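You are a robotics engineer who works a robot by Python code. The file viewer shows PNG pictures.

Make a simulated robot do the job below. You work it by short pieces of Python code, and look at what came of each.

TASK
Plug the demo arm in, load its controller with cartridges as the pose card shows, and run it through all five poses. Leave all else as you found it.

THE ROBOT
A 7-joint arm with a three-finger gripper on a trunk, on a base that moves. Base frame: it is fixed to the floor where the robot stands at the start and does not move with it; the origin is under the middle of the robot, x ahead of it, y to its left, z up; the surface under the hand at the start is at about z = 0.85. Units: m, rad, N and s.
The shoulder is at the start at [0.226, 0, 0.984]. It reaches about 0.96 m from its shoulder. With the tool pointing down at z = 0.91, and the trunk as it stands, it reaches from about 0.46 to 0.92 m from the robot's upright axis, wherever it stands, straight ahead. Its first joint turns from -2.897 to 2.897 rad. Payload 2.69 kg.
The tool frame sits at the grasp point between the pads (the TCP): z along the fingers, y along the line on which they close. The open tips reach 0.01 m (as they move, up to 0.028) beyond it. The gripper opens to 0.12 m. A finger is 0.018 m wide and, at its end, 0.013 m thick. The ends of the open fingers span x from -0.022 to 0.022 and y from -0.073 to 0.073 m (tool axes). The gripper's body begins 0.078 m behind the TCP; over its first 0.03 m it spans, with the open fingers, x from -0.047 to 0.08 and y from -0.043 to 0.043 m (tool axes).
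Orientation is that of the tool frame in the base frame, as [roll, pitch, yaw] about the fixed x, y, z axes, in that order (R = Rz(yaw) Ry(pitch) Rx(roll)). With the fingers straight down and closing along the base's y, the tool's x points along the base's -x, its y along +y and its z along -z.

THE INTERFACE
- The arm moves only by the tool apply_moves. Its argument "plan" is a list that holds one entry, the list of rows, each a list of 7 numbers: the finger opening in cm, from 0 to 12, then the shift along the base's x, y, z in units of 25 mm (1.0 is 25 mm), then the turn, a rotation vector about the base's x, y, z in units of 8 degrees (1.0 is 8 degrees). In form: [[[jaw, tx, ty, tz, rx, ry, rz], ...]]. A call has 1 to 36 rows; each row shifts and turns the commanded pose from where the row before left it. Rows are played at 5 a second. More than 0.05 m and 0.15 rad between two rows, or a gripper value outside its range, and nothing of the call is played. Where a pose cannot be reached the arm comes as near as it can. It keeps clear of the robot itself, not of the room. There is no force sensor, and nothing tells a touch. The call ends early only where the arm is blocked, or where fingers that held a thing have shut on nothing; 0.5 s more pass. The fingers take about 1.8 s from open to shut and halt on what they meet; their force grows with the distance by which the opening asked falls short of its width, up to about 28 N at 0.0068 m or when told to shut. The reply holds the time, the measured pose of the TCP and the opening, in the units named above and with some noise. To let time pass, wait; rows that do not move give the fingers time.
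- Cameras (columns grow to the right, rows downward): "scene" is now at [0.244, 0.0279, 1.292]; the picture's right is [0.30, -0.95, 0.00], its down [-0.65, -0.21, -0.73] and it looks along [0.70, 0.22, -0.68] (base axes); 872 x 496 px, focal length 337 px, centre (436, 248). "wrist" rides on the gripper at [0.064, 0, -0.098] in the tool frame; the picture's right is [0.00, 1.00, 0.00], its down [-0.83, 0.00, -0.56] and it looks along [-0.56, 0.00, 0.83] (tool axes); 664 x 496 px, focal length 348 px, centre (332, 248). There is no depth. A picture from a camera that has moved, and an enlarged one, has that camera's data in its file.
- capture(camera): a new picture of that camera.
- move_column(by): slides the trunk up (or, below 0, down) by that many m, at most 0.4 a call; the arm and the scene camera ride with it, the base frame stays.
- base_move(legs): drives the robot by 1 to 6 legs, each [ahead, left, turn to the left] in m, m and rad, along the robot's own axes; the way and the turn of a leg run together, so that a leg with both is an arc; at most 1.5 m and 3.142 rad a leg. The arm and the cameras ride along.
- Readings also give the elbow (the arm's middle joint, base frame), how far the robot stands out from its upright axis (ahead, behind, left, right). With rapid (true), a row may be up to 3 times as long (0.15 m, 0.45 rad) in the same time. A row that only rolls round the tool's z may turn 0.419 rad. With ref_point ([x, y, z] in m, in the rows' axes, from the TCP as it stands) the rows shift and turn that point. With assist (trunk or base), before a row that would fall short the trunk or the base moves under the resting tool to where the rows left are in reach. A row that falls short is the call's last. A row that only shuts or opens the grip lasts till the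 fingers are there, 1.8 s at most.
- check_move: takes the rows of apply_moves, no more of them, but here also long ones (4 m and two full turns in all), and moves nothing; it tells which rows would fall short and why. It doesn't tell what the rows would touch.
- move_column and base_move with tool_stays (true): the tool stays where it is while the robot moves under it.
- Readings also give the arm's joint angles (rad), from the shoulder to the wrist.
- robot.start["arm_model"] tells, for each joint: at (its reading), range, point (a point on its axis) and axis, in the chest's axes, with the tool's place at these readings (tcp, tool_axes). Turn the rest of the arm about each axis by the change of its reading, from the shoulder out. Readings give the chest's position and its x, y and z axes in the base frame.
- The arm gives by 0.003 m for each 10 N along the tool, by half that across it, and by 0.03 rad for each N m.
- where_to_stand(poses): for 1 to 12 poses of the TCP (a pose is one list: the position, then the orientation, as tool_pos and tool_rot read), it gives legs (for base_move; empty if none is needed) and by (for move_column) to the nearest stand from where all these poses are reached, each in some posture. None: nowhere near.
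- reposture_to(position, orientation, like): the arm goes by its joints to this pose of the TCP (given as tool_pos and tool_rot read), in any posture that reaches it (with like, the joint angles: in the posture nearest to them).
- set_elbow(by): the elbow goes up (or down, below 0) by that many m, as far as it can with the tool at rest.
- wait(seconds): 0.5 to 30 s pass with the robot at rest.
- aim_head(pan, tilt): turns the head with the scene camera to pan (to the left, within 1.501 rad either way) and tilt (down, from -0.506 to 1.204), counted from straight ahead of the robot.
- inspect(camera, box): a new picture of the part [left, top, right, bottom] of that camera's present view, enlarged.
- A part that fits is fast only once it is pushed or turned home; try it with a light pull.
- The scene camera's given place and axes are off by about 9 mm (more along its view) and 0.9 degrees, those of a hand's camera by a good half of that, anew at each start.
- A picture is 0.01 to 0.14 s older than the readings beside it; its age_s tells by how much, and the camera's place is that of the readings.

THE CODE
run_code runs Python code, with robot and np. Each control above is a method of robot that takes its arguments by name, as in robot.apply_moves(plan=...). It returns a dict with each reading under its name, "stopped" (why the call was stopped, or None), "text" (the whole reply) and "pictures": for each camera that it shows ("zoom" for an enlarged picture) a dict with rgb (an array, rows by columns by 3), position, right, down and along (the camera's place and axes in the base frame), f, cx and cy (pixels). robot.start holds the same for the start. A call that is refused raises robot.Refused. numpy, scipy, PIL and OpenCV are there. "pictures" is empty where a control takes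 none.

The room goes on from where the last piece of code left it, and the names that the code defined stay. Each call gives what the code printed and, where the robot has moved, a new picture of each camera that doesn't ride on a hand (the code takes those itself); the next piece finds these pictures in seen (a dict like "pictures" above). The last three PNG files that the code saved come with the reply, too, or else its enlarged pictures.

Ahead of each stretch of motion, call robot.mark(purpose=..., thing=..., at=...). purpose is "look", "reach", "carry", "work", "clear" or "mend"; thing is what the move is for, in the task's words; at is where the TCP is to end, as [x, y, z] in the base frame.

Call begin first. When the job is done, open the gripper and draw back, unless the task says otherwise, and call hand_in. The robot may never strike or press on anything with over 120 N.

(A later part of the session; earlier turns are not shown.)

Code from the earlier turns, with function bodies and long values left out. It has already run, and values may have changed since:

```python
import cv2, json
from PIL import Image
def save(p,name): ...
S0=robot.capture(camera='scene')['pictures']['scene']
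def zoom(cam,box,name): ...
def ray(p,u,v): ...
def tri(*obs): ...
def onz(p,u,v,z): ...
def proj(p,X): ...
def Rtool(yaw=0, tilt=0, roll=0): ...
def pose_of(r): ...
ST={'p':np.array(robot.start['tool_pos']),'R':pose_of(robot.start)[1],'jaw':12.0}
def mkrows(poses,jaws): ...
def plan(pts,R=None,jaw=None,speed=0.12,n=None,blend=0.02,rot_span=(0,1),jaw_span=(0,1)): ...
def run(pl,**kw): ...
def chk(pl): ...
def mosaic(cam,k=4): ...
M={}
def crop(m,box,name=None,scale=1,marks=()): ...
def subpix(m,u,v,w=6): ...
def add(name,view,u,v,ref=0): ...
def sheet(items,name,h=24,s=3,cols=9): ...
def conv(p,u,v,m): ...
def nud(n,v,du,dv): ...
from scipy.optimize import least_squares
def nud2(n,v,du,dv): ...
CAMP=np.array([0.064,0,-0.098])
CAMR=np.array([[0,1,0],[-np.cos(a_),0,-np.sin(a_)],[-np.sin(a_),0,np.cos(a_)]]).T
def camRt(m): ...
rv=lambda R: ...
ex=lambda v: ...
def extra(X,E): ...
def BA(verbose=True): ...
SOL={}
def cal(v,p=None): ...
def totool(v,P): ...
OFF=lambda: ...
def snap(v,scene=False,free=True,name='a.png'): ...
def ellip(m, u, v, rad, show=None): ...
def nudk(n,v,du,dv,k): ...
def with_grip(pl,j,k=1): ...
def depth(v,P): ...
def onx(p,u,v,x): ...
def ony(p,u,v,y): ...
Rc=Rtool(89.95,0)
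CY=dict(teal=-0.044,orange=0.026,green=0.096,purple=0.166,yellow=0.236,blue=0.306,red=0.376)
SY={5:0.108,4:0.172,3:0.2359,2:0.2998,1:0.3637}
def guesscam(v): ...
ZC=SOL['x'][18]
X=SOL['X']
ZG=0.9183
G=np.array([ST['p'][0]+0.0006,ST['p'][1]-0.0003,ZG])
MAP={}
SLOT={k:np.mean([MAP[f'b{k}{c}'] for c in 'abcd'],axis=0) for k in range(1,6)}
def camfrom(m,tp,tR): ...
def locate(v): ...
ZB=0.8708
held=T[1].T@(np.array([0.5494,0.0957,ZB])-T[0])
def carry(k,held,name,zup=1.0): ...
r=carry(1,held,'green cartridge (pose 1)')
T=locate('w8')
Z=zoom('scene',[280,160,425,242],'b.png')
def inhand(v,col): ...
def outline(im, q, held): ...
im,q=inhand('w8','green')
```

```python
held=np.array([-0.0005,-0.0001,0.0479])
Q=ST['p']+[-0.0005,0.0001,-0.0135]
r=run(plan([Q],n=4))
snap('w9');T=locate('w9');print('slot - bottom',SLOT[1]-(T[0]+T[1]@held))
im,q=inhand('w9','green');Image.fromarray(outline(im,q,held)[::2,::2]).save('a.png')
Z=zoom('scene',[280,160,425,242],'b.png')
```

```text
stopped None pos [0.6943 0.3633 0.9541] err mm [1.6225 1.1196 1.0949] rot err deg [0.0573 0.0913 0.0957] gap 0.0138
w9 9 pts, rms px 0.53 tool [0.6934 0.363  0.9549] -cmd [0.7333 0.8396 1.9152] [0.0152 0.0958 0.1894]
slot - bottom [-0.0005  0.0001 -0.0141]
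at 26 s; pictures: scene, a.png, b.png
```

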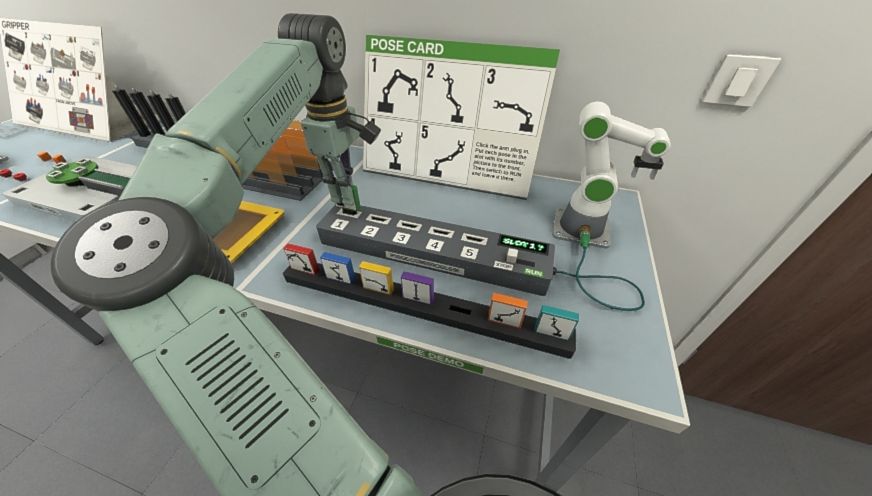

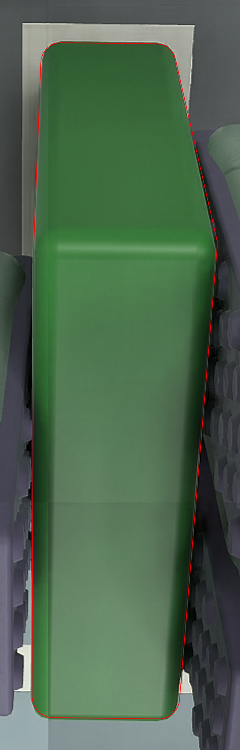

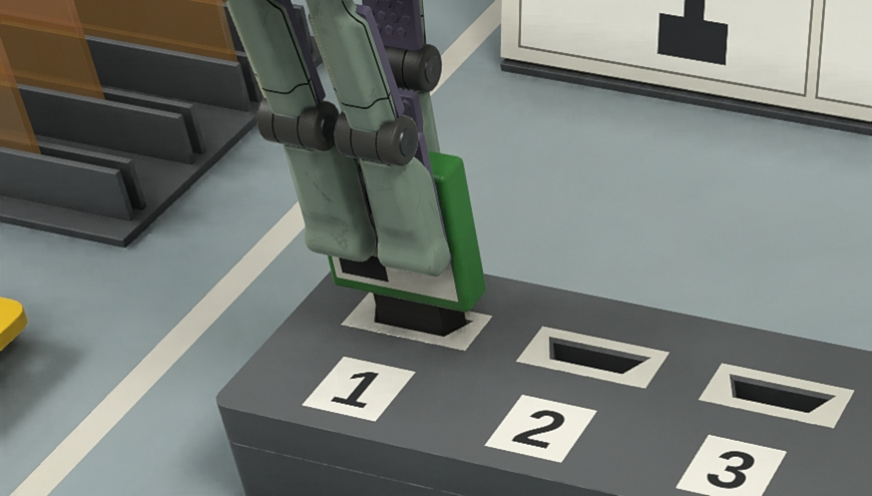

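```python
Q=np.array([ST['p'][0]-0.0003,ST['p'][1],0.9364])
robot.mark(purpose='work',thing='green cartridge (pose 1)',at=Q.tolist())
r=run(plan([ST['p']+[-0.0003,0,-0.001],Q],n=6,blend=0.001))
snap('w10');T=locate('w10');print('slot - bottom',SLOT[1]-(T[0]+T[1]@held))
im,q=inhand('w10','green');Image.fromarray(outline(im,q,held)[::2,::2]).save('a.png')
Z=zoom('scene',[280,160,425,242],'b.png')
```

```text
stopped None pos [0.6931 0.363  0.9429] err mm [0.7225 0.8196 6.5   ] rot err deg [ 0.1146 -0.6069  0.095 ] gap 0.0138
w10 1 pts, rms px 0.44 tool [0.6922 0.3629 0.9422] -cmd [-0.1745  0.764   5.8392] [ 0.1032 -0.5327  0.1859]
slot - bottom [ 0.0001  0.0001 -0.0014]
at 27 s; pictures: scene, a.png, b.png
```

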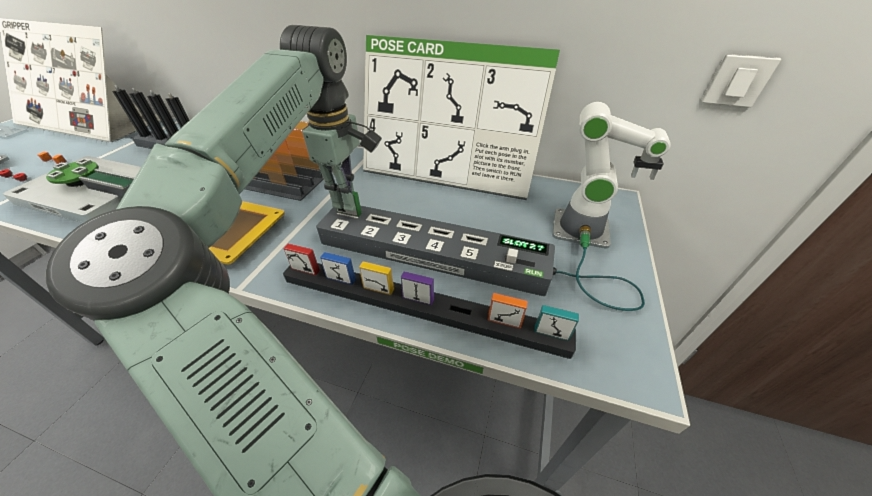

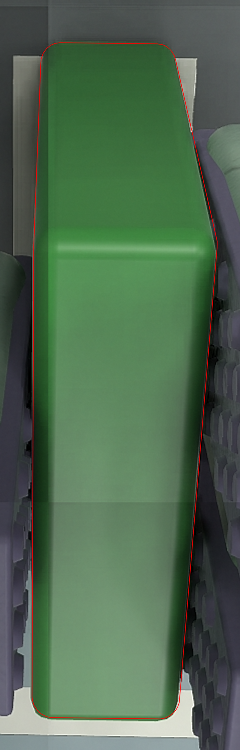

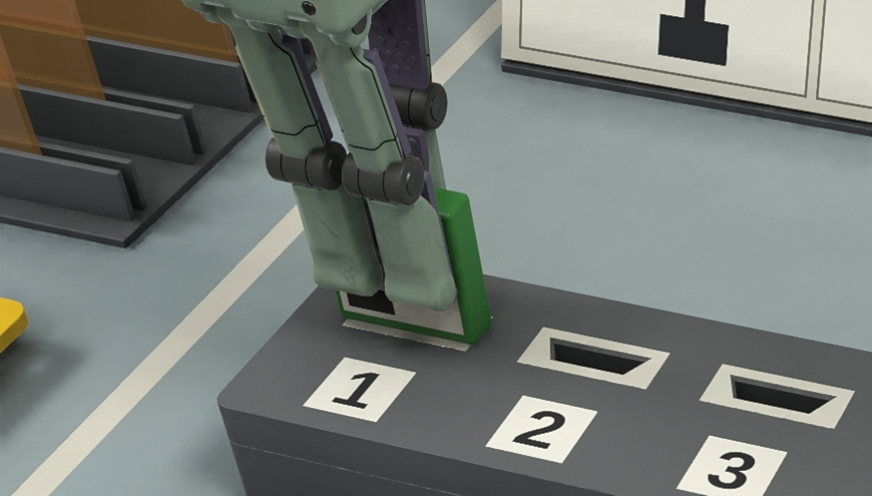

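```python
Zp=Z
Q=np.array([ST['p'][0],ST['p'][1],0.9436])
robot.mark(purpose='work',thing='green cartridge (pose 1)',at=Q.tolist())
r=run(plan([Q],n=3))
snap('w11');T=locate('w11');print('slot - bottom',SLOT[1]-(T[0]+T[1]@held))
Z=zoom('scene',[280,160,425,242],'b.png')
Image.fromarray(np.hstack([crop(z,[300,170,520,370],None,3)['rgb'] for z in(Zp,Z)])).save('a.png')
```

```text
stopped None pos [0.6935 0.3633 0.9438] err mm [1.1225 1.1196 0.2   ] rot err deg [-0.0002 -0.3204  0.0383] gap 0.0138
w11 7 pts, rms px 0.54 tool [0.6922 0.3628 0.9434] -cmd [-0.152   0.6268 -0.2164] [ 0.0588 -0.3963  0.1426]
slot - bottom [ 0.0002  0.0003 -0.0025]
at 28 s; pictures: scene, b.png, a.png
```

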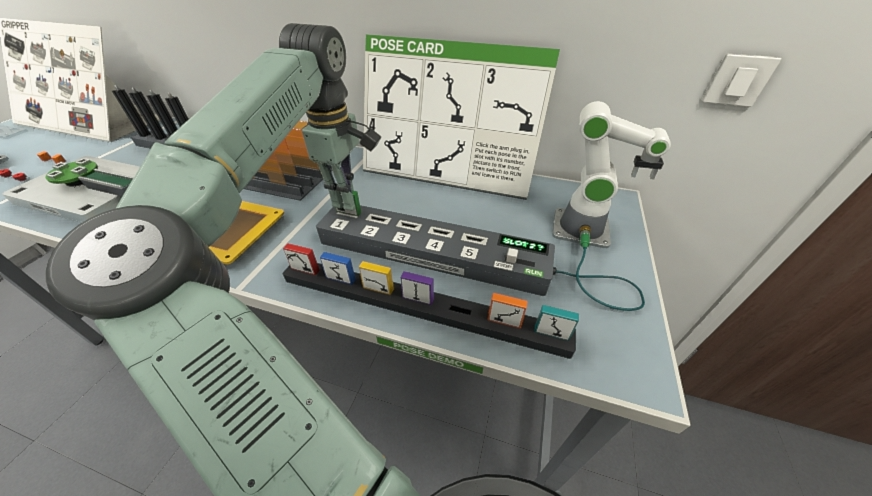

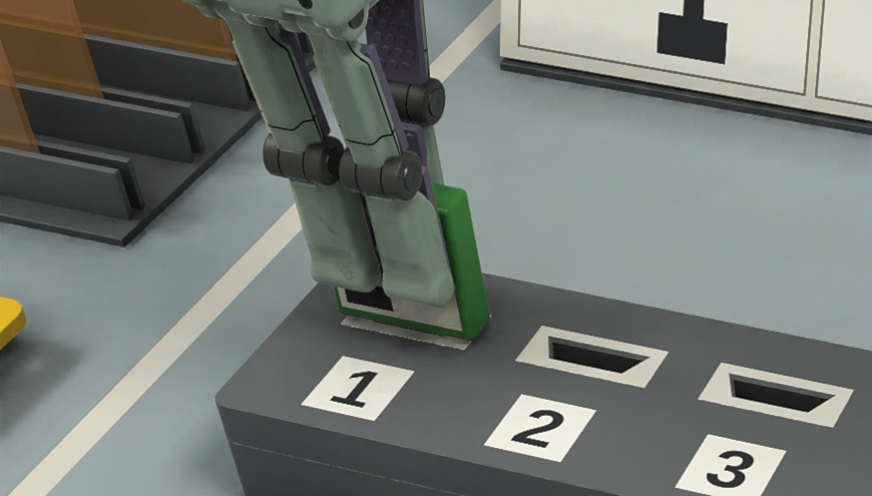

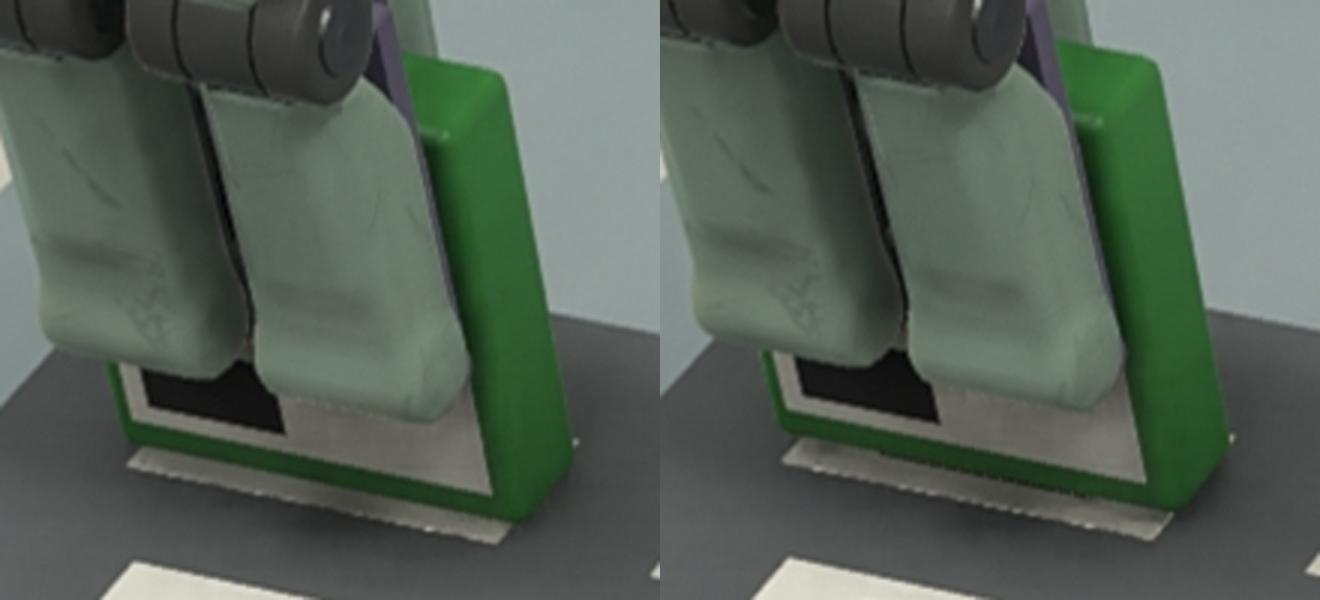

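```python
Zq=Z
Q=ST['p']+[0.0005,0,0.002]
robot.mark(purpose='work',thing='green cartridge (pose 1)',at=Q.tolist())
r=run(plan([Q],n=2))
snap('w12');T=locate('w12');print('slot - bottom',SLOT[1]-(T[0]+T[1]@held))
Z=zoom('scene',[280,160,425,242],'b.png')
Image.fromarray(np.hstack([crop(z,[300,170,520,370],None,2.5)['rgb'] for z in(Zp,Zq,Z)])).save('a.png')
zoom('scene',[440,215,585,297],'b.png');print(r['chest position'])
```

```text
stopped None pos [0.694  0.3638 0.9452] err mm [ 1.1225  1.6196 -0.4   ] rot err deg [-0.0002 -0.1485 -0.019 ] gap 0.0138
w12 8 pts, rms px 0.37 tool [0.6925 0.363  0.9462] -cmd [-0.3362  0.8235  0.6295] [ 0.0198 -0.1185  0.1511]
slot - bottom [ 0.0001  0.0001 -0.0054]
[0.1258, -0.0, 0.9835]
at 29 s; pictures: scene, a.png, b.png
```

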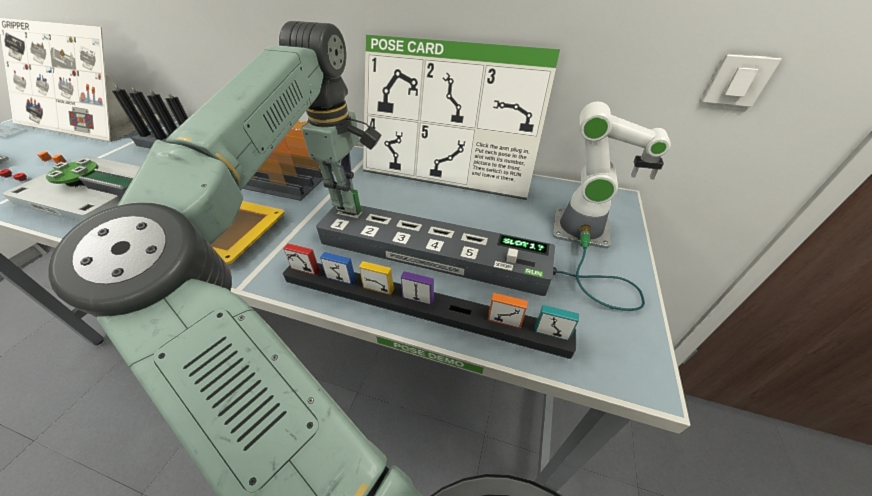

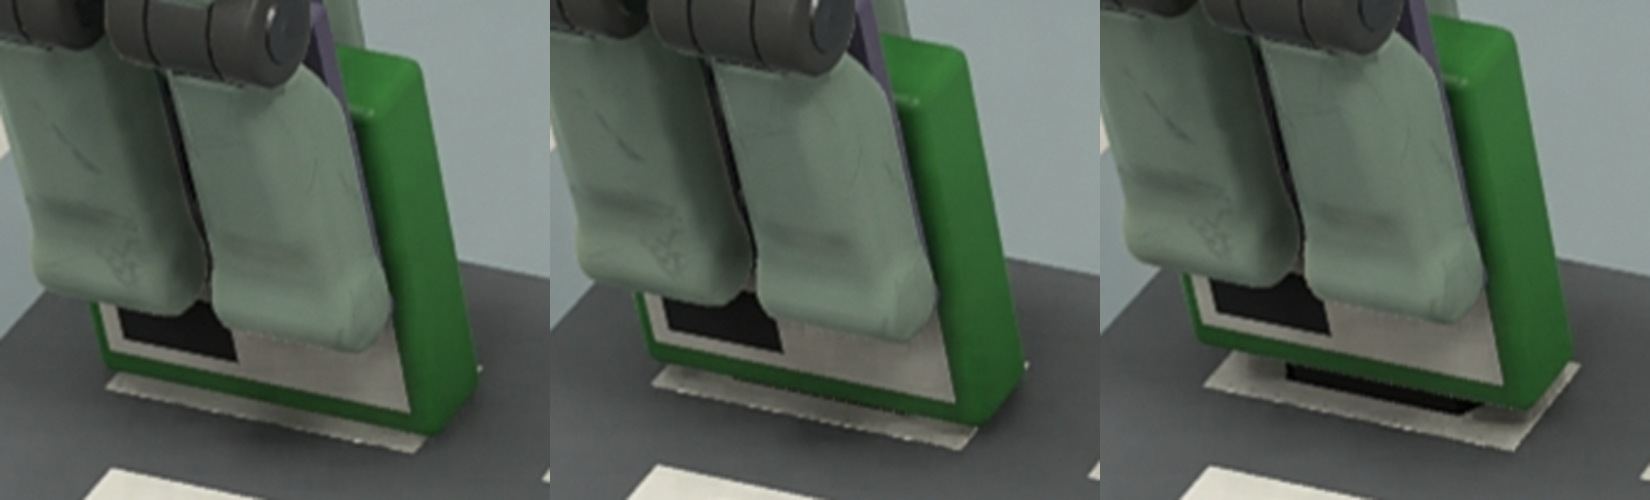

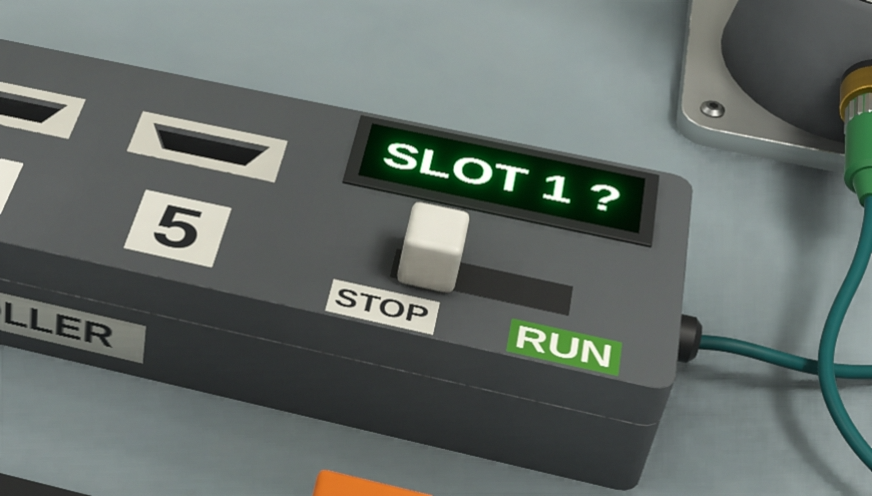

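```python
I=[crop(M[v],[1280,0,1580,400],None,2) for v in('w8','w9','w11')]
Image.fromarray(np.hstack([q['rgb'] for q in I])).save('a.png')
RK=zoom('scene',[390,260,535,342],'b.png')
# rack top edges: from w6 / w7 (edge lines) and w0
for z in(0.869,0.870,0.871):
    print(z,'near edge x: w8',onz(camfrom(M['w8'],*M['w8']['T']),2*1276,2*281,z)[0],'w7',onz(camfrom(M['w7'],*M['w7']['T']),2*831,2*1,z)[0],'w6',onz(cal('w6'),2*787.5,2,z)[0])
RE=[crop(M['w8'],[2500,400,2656,600],None,4),crop(M['w7'],[1560,100,1716,300],None,4)]
Image.fromarray(np.hstack([q['rgb'] for q in RE])).save('c.png')
```

```text
0.869 near edge x: w8 0.5274747723649595 w7 0.5279490721953363 w6 0.5276387837440101
0.87 near edge x: w8 0.5283435677827354 w7 0.5281367129224207 w6 0.5277756147466661
0.871 near edge x: w8 0.5292123632005112 w7 0.5283243536495053 w6 0.5279124457493223
at 29 s; pictures: a.png, b.png, c.png
```

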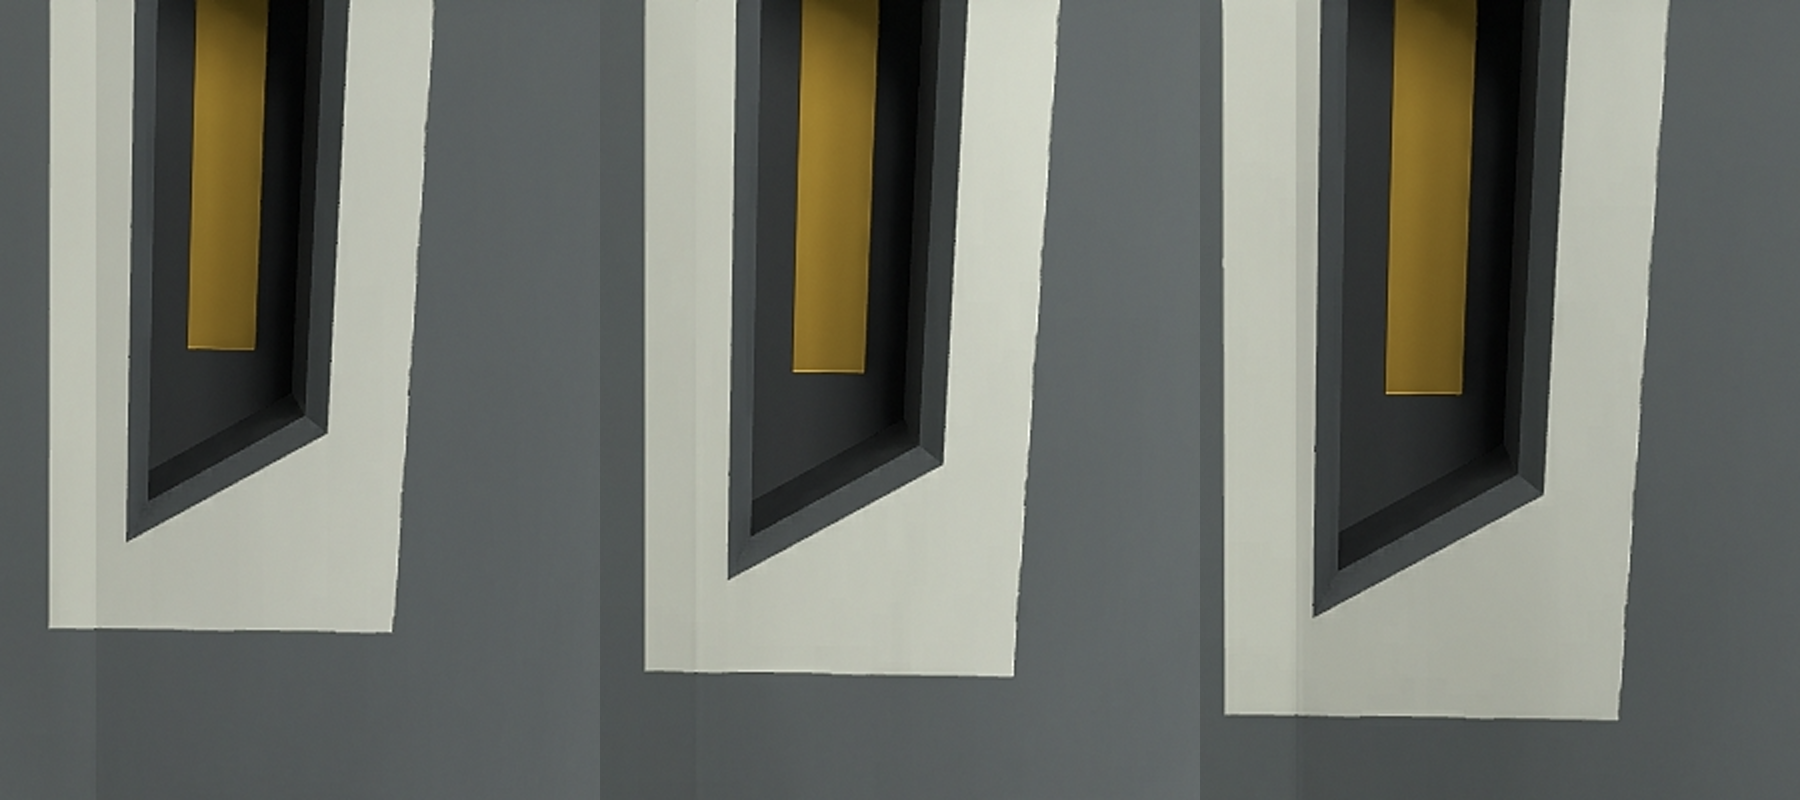

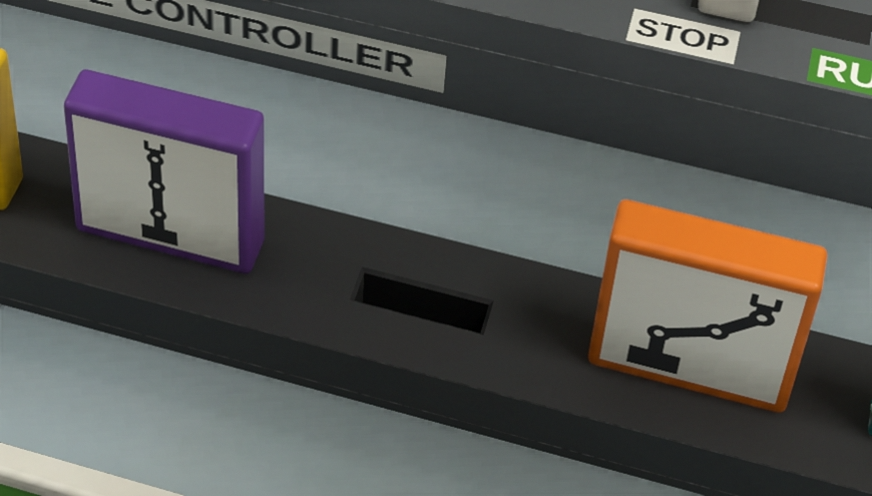

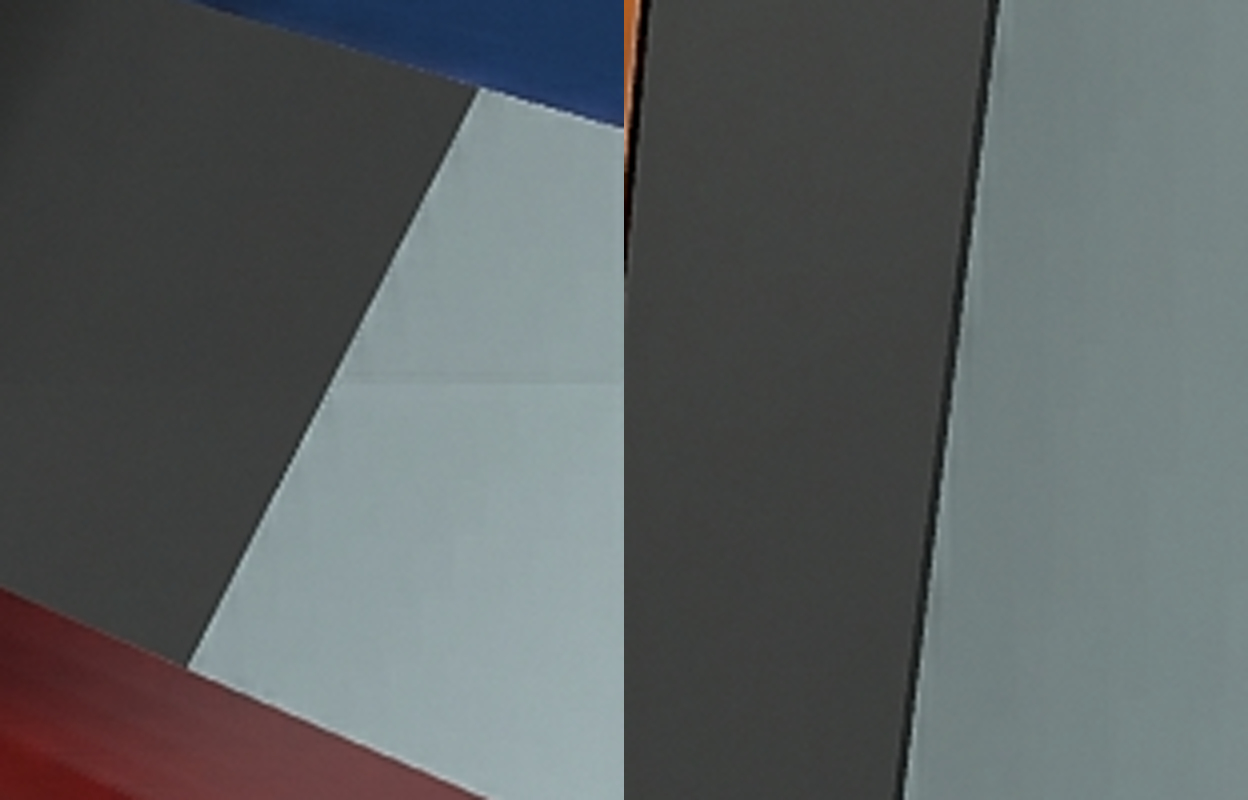

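```python
for i,(v,top,bot,g1,g2) in enumerate([('w8',(305,416),(293,392),(188,348),(255,349)),('w9',(919,446),(905,419),(793,372),(865,373)),('w11',(1518,475),(1504,445),(1386,393),(1462,394))]):
    q=camfrom(I[i],*M[v]['T']);P=onz(q,top[0]-600*i,top[1],ZC-0.0014)
    zs=np.arange(0.87,0.892,0.0001);e=[np.linalg.norm(proj(q,[P[0],P[1],z])-[bot[0]-600*i,bot[1]]) for z in zs];print(v,P,'depth',ZC-zs[np.argmin(e)],min(e))
q=cal('s0',RK);q['position']=q['position']+[0,0,-0.0003]
for z in(0.868,0.869,0.870):
    P=np.array([onz(q,*p,z) for p in((351,299),(362,267),(494,299),(486,334))]);print(z,P.mean(0),np.ptp(P,axis=0))
for z in(0.868,0.869,0.870):print(z,onz(camfrom(RE[0],*M['w8']['T']),334,380,z)[0],onz(camfrom(RE[1],*M['w7']['T']),941-624,400,z)[0])
for zz in (Zp,Zq,Z):
    q=cal('s0',crop(zz,[300,170,520,370],None,2.5))
for zz,lab,bez in((Zp,(411,413),(414,454)),(Zq,(955-550,403),(962-550,451)),(Z,(1503-1100,386),(1515-1100,451))):
    q=cal('s0',crop(zz,[300,170,520,370],None,2.5));print(onx(q,*lab,0.6858)-onx(q,*bez,0.6831))
```

```text
w8 [0.6887 0.312  0.8916] depth 0.015754243500925136 1.4027208863365257
w9 [0.6887 0.312  0.8916] depth 0.015254243500925191 1.4195464758054637
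w11 [0.6887 0.312  0.8916] depth 0.015054243500925213 0.36794086186751435
0.868 [0.5506 0.0958 0.868 ] [0.0115 0.0364 0.    ]
0.869 [0.5499 0.0957 0.869 ] [0.0115 0.0363 0.    ]
0.87 [0.5491 0.0955 0.87  ] [0.0115 0.0363 0.    ]
0.868 0.5269289701807824 0.527673573413839
0.869 0.5277961380622518 0.5278618014673654
0.87 0.5286633059437212 0.5280500295208919
[0.0027 0.0011 0.0045]
[0.0027 0.0015 0.0055]
[0.0027 0.0017 0.0082]
at 29 s; pictures: none, as the robot has not moved
```

```python
p=ST['p'].copy();p[0]=0.6928
robot.mark(purpose='work',thing='green cartridge (pose 1)',at=[p[0],p[1],0.942])
def chain(*steps):
    sv=dict(ST);P=[];J=[]
    for f in steps:
        a,b=f();P+=a;J+=b;ST['p'],ST['R'],ST['jaw']=a[-1][0],a[-1][1],b[-1]
    ST.update(sv);return P,J
r=run(chain(lambda:plan([[p[0],p[1],0.960]],n=3),lambda:plan([[p[0],p[1],0.9345]],n=8)))
snap('w13');T=locate('w13');print('slot - bottom',SLOT[1]-(T[0]+T[1]@held))
Zr=zoom('scene',[280,160,425,242],'b.png')
Image.fromarray(np.hstack([crop(z,[300,170,520,370],None,2.5)['rgb'] for z in(Zp,Zr)])).save('a.png')
im,q=inhand('w13','green');Image.fromarray(outline(im,q,held)[::2,::2]).save('b.png')
```

```text
stopped None pos [0.6927 0.3631 0.9419] err mm [-0.1     0.9196  7.4   ] rot err deg [-0.0004 -0.3777 -0.019 ] gap 0.0138
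w13 7 pts, rms px 0.46 tool [0.6923 0.363  0.9424] -cmd [-0.4582  0.7888  7.8891] [ 0.0608 -0.3274  0.1751]
slot - bottom [ 0.0002  0.0001 -0.0015]
at 31 s; pictures: scene, a.png, b.png
```

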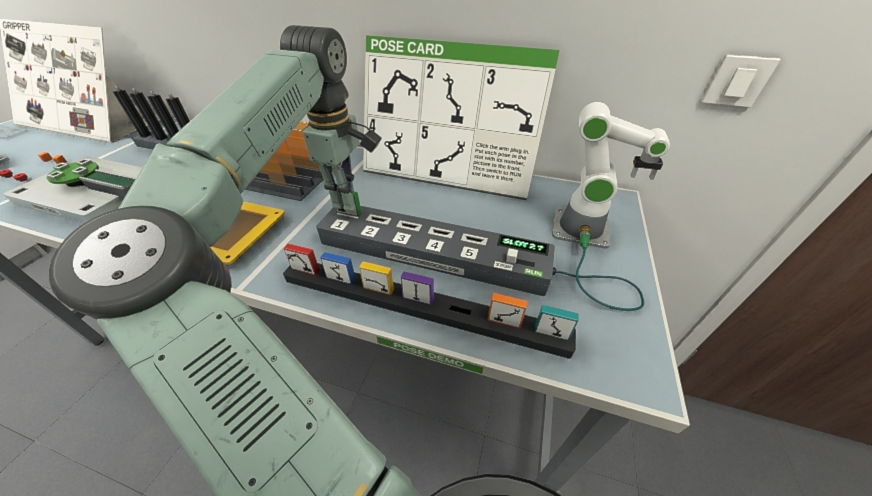

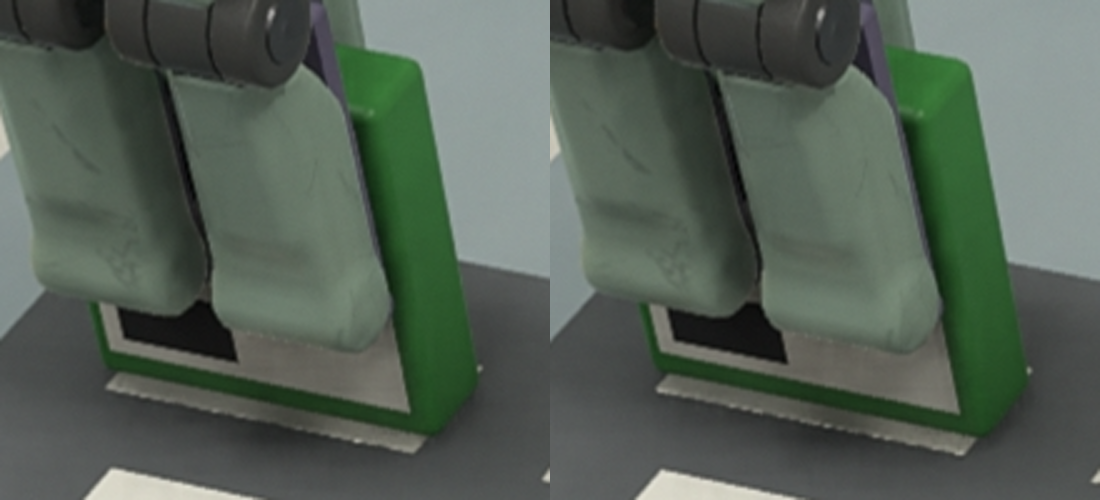

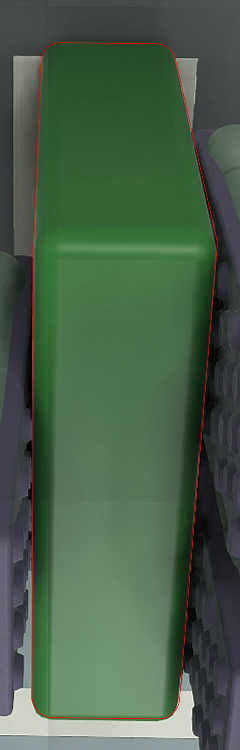

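```python
Q=np.array([ST['p'][0],ST['p'][1],0.9424])
r=run(plan([Q],n=3))
snap('w14');T=locate('w14');print('slot - bottom',SLOT[1]-(T[0]+T[1]@held))
Zs=zoom('scene',[280,160,425,242],'b.png')
Image.fromarray(np.hstack([crop(z,[300,170,520,370],None,2.5)['rgb'] for z in(Zr,Zs)])).save('b.png')
```

```text
stopped None pos [0.6931 0.3643 0.9426] err mm [0.3    2.1196 0.2   ] rot err deg [ 0.0573 -0.034   0.0383] gap 0.0138
w14 7 pts, rms px 0.59 tool [0.6928 0.3626 0.9429] -cmd [-0.0003  0.3976  0.5406] [0.1125 0.0394 0.2082]
slot - bottom [ 0.      0.0005 -0.0021]
at 32 s; pictures: scene, a.png, b.png
```

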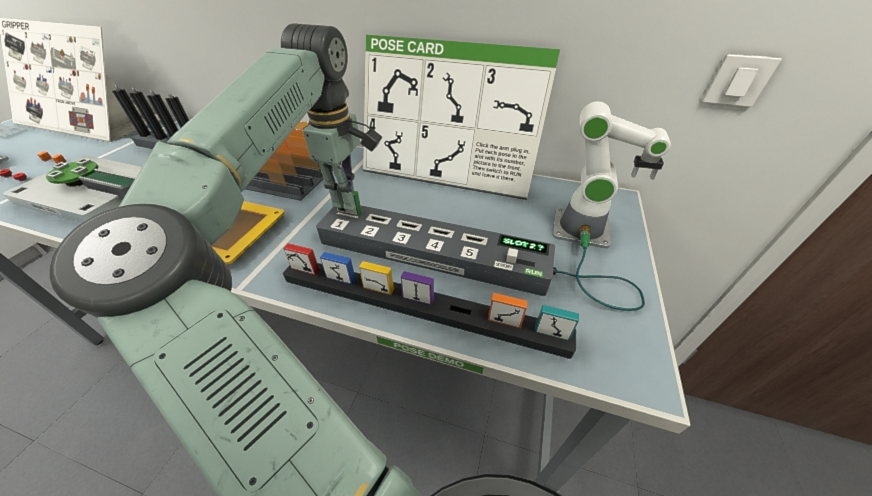

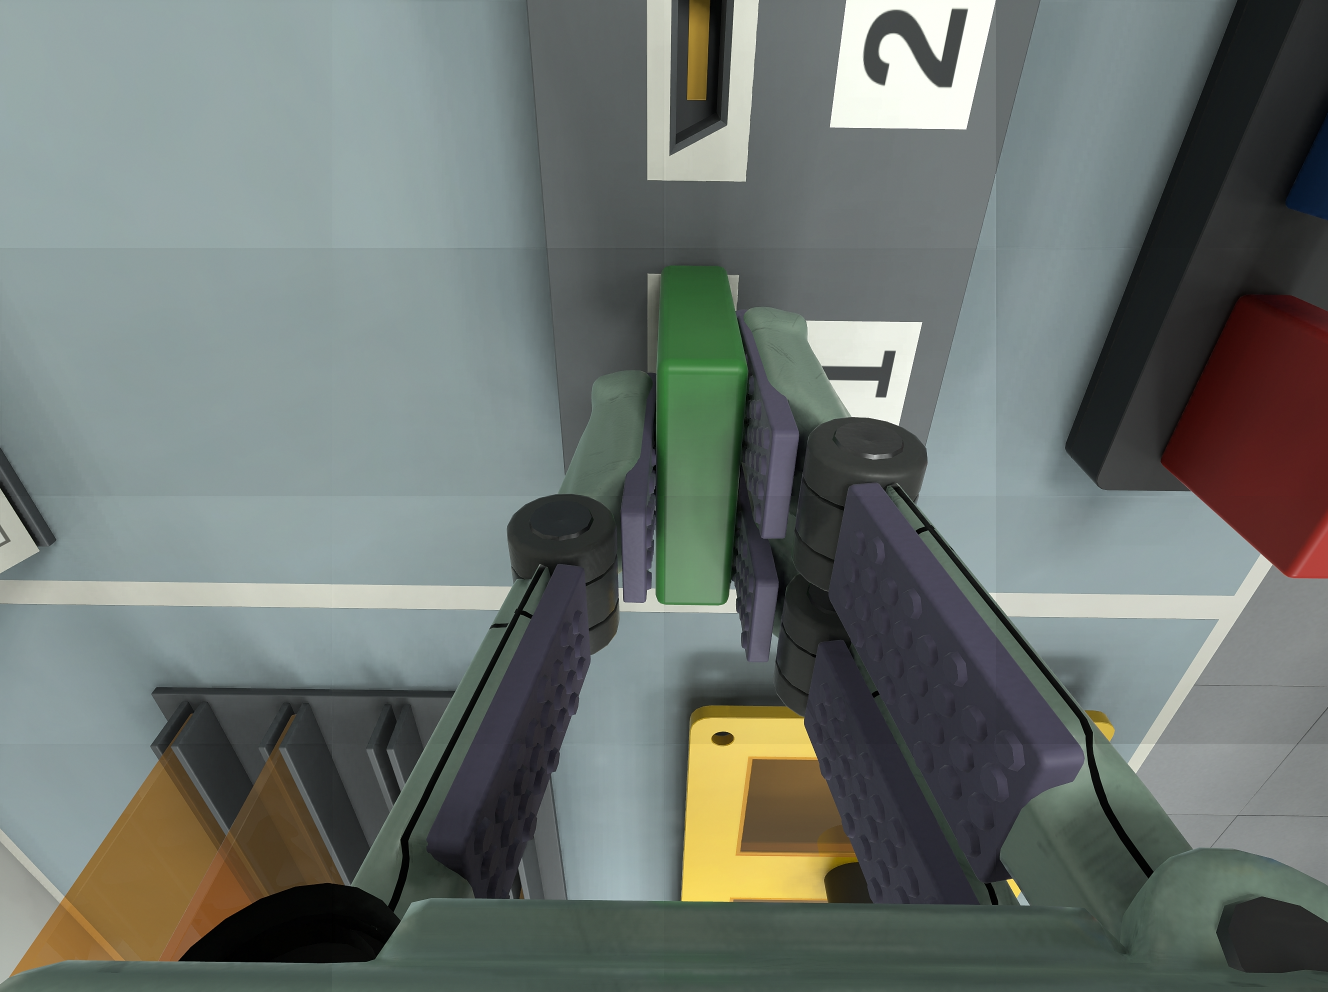

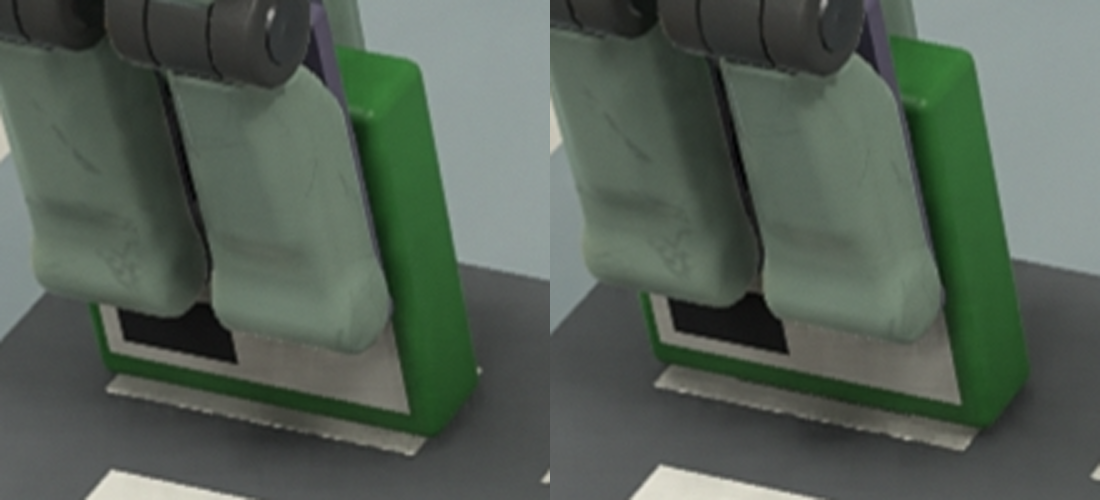

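```python
def fetchplan(col,zup=0.995):
    p=ST['p'];G=np.array([0.5491,CY[col]-0.0008,ZG])
    L=np.linalg.norm((G-p)[:2])+2*zup-p[2]-G[2]
    pl=plan([[p[0],p[1],zup],[G[0],G[1],zup-0.01],G],n=int(8+L/0.035),blend=0.025)
    pl[1][-2]=3.2;pl[1][-1]=2.6
    return pl,G
sv=dict(ST);ST['jaw']=3.8
pl,G=fetchplan('teal');ST.update(sv);chk(pl);print(len(pl[0]))
```

```text
every row is in reach
24
at 32 s; pictures: scene
```

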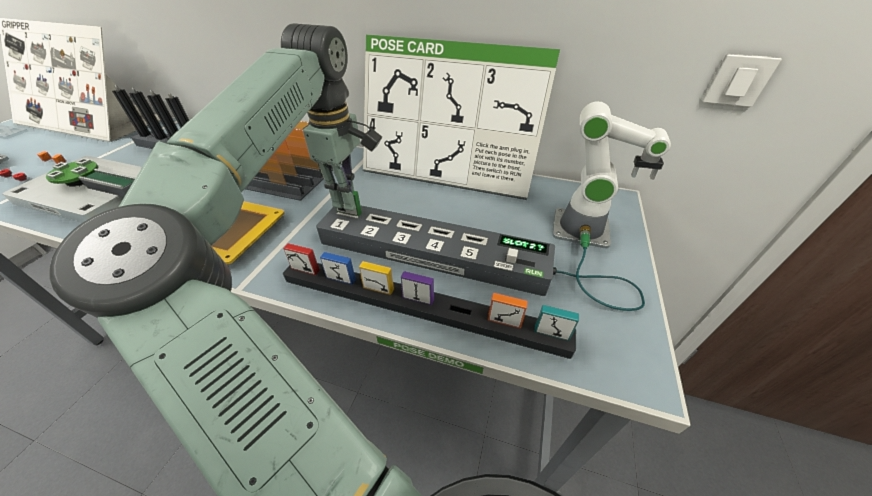

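```python
def release(name,dz=0):
    robot.mark(purpose='clear',thing=name,at=(ST['p']+[0,0,0.05]).tolist())
    return run(([(ST['p']+[0,0,dz],ST['R'])],[3.8]))
def fetch(col,name):
    pl,G=fetchplan(col)
    t=robot.check_move(plan=[mkrows(*pl)])['text'];assert 'every row is in reach' in t,t
    robot.mark(purpose='reach',thing=name,at=G.tolist())
    r=run(pl);assert not r['stopped'] and np.linalg.norm(np.array(r['tool_pos'])-G)<0.004
    return run(([(G,ST['R'])],[0.0]))
r=release('green cartridge (pose 1)')
assert r['finger_gap']>0.03
r=fetch('teal','teal cartridge (pose 2)');print(r['text'])
snap('w15');T=locate('w15')
held=T[1].T@(np.array([0.5495,CY['teal'],ZB])-T[0]);print(held);held[1]=-0.0001
im,q=inhand('w15','');Image.fromarray(outline(im,q,held)).save('a.png')
Z=zoom('scene',[280,160,425,242],'b.png')
```

```text
stopped None pos [0.6927 0.3643 0.9426] err mm [-0.1     2.1196  0.2   ] rot err deg [ 0.1719 -0.034   0.0383] gap 0.0379
stopped None pos [ 0.55   -0.0439  0.9189] err mm [0.9 0.9 0.6] rot err deg [ 0.0573 -0.034   0.0956] gap 0.0259
stopped None pos [ 0.55   -0.0441  0.9188] err mm [0.9 0.7 0.5] rot err deg [ 0.0573 -0.034   0.0956] gap 0.0145
clock: 38.9
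tool_pos: [0.55, -0.0441, 0.9188]
tool_rot: [-3.141, 0.001, -1.57]
finger_gap: 0.0145
joint angles: [-1.1, 1.894, 1.178, 2.269, 1.073, 1.646, 0.316]
elbow: [0.4064, 0.2851, 1.1104]
joints allow a turn about the tool's z of: [2.793, -1.047]
trunk travel left (down, up): [-0.561, 0.053]
robot x, y, heading: [0.0008, -0.0, 0.0]
stands out: [0.595, 0.306, 0.351, 0.306]
chest position: [0.1268, 0.0002, 0.9847]
chest axes: [[1.0, 0.0, 0.0], [0.0, 1.0, 0.0], [0.0, 0.0, 1.0]]
head pan, tilt: [0.307, 0.747]
w15 9 pts, rms px 0.40 tool [ 0.5493 -0.0443  0.9193] -cmd [0.1985 0.5203 1.0295] [ 0.1405 -0.0708  0.2441]
[-0.0002 -0.0001  0.0485]
at 39 s; pictures: scene, a.png, b.png
```

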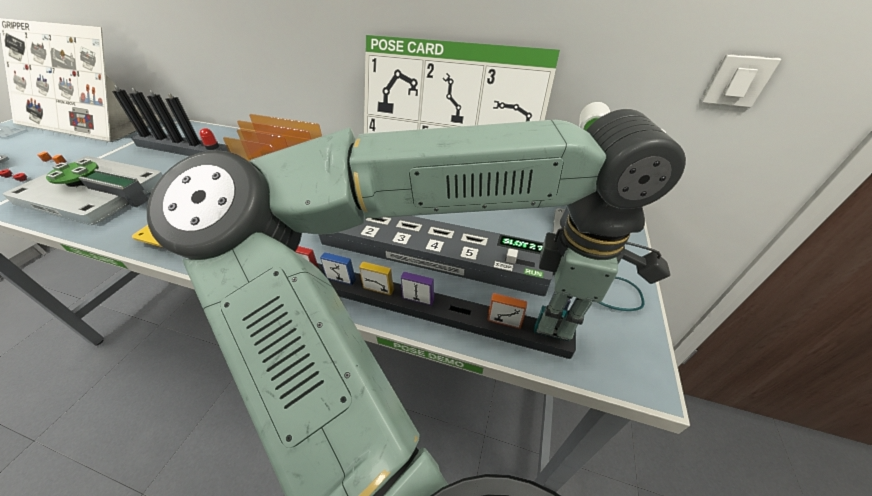

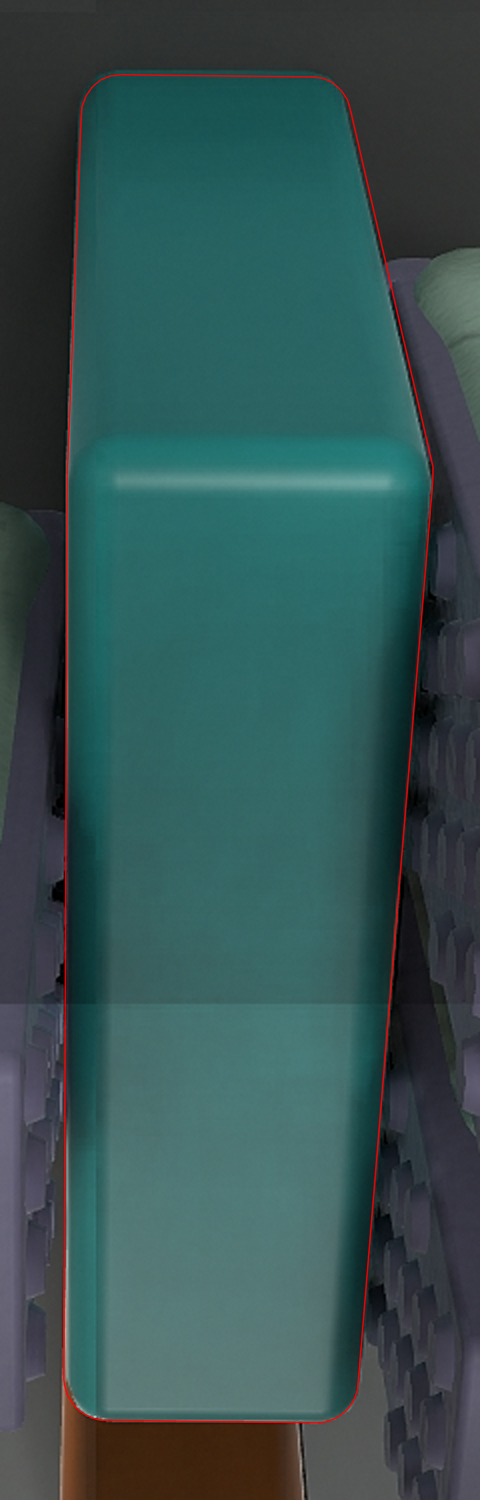

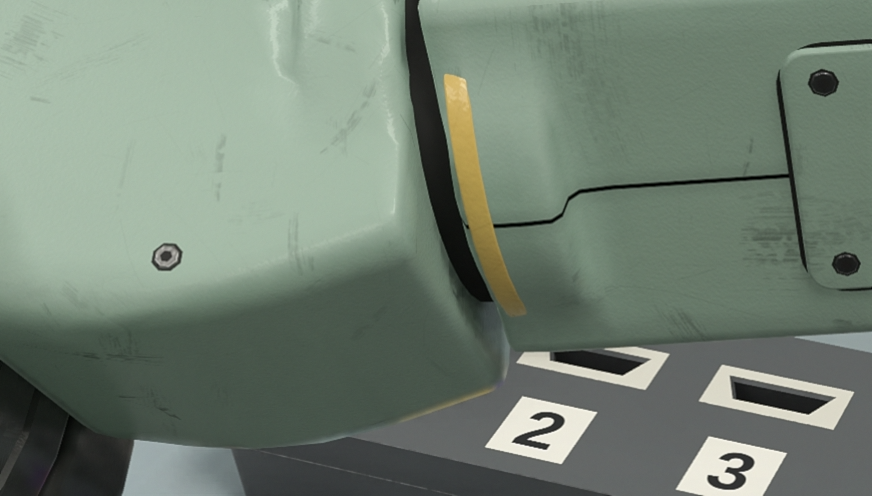

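```python
def carry(k,held,name,zup=1.0):
    Rt=ex(np.radians([0.04,0.0,0.15]))@Rc
    A=SLOT[k]+[0,0,0.021]-Rt@held-np.array([0.0002,0.0009,0.0007])
    robot.mark(purpose='carry',thing=name,at=(A-[0,0,0.0195]).tolist())
    p=ST['p']
    L=np.linalg.norm((A-p)[:2])+2*zup-p[2]-A[2]
    pl=plan([[p[0],p[1],zup],[A[0],A[1],zup],A],n=int(8+L/0.03),blend=0.032)
    t=robot.check_move(plan=[mkrows(*pl)])['text'];assert 'every row is in reach' in t,t
    return run(pl)
def look(v,k,held):
    snap(v);T=locate(v);d=SLOT[k]-(T[0]+T[1]@held);print('slot - bottom',d)
    im,q=inhand(v,'');a=outline(im,q,held)
    u,w=proj(cal('s0',S0),SLOT[k]+[0,0,0.025]);z=zoom('scene',[int(u)-72,int(w)-41,int(u)+73,int(w)+41],'a.png')
    Image.fromarray(np.hstack([cv2.resize(a,(240,750),interpolation=cv2.INTER_AREA),cv2.resize(z['rgb'],(1318,750),interpolation=cv2.INTER_CUBIC)])).save('a.png')
    return d
held[0]=-0.0001
r=carry(2,held,'teal cartridge (pose 2)')
d=look('w16',2,held)
```

```text
stopped None pos [0.6931 0.2989 0.9616] err mm [ 0.4398  0.2141 -0.1844] rot err deg [ 0.0573 -0.034   0.0956] gap 0.0139
w16 9 pts, rms px 0.78 tool [0.6924 0.2987 0.9618] -cmd [-0.3086  0.0462 -0.0095] [ 0.0478 -0.0233  0.2275]
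slot - bottom [ 0.0005  0.0008 -0.0203]
at 44 s; pictures: scene, a.png
```

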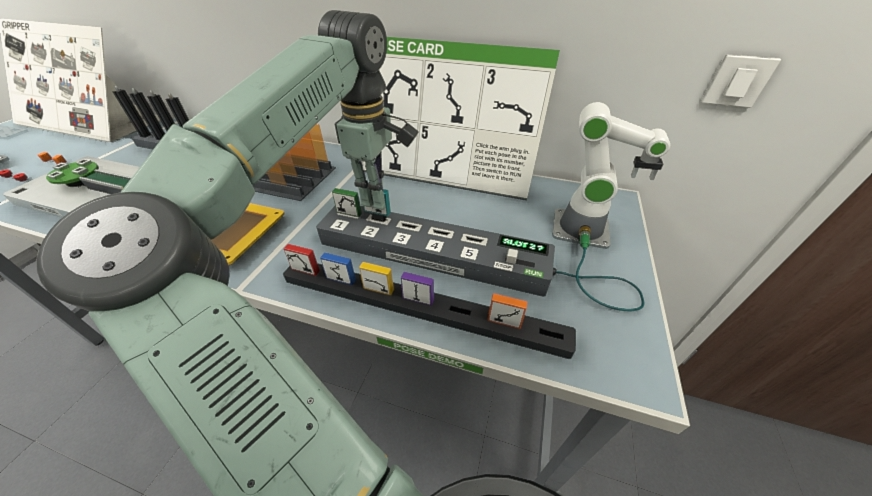

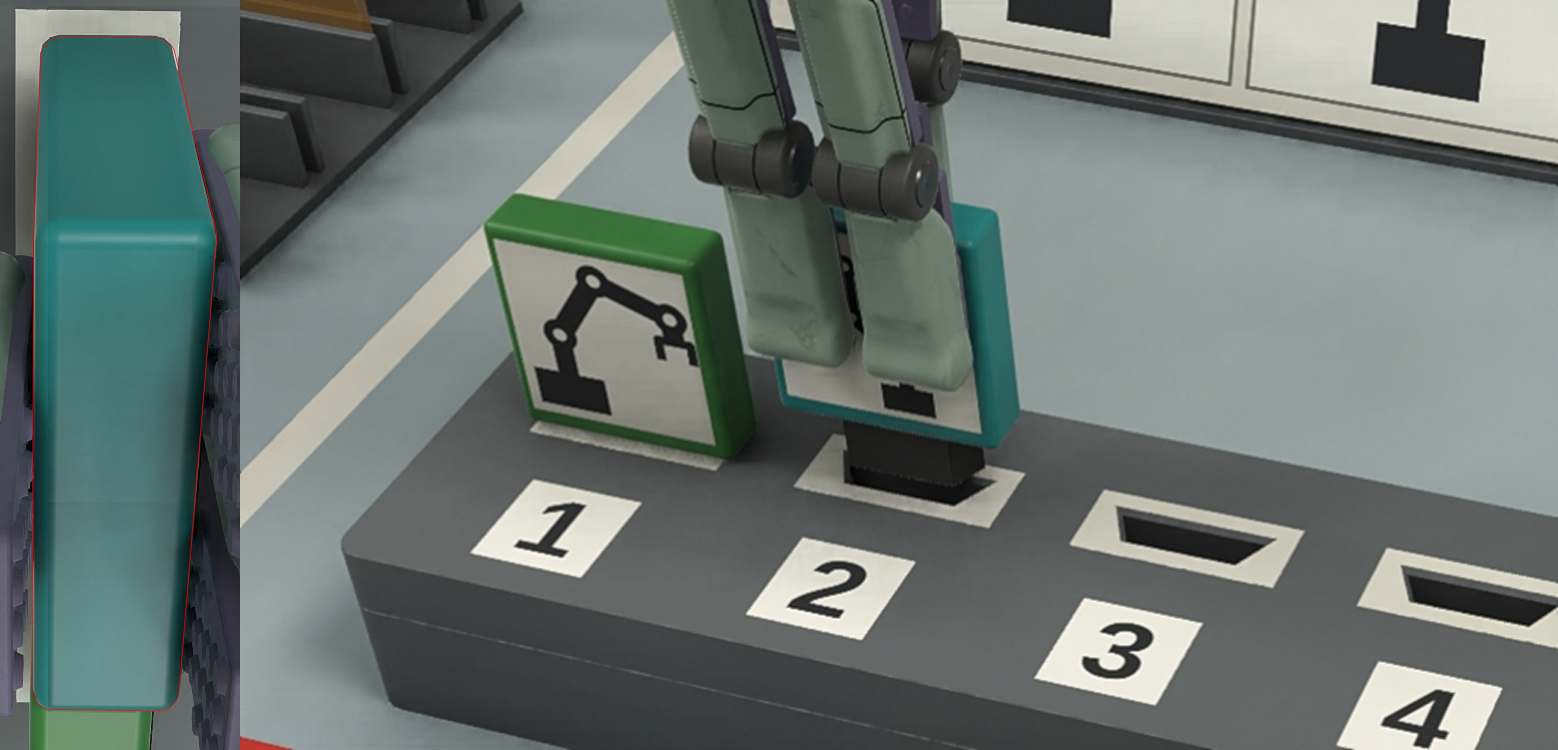

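```python
def press(k,held,d,name,over=0.0035):
    p=ST['p'];c=np.r_[np.clip(d[:2]*0.65,-0.002,0.002),0]
    Q=p+c;Q[2]=ZC+0.0015+held[2]-0.0006-over
    robot.mark(purpose='work',thing=name,at=(Q+[0,0,over]).tolist())
    return run(plan([p+c+[0,0,-0.003],Q],n=7,blend=0.001))
r=press(2,held,d,'teal cartridge (pose 2)')
d=look('w17',2,held)
```

```text
stopped None pos [0.6938 0.2995 0.9426] err mm [0.8219 0.2635 3.7155] rot err deg [ 0.0001 -0.2058  0.1529] gap 0.0139
w17 7 pts, rms px 0.65 tool [0.6925 0.2997 0.9432] -cmd [-0.5242  0.4439  4.336 ] [ 0.0186 -0.236   0.2024]
slot - bottom [ 0.0002 -0.0001 -0.0017]
at 46 s; pictures: scene, a.png
```

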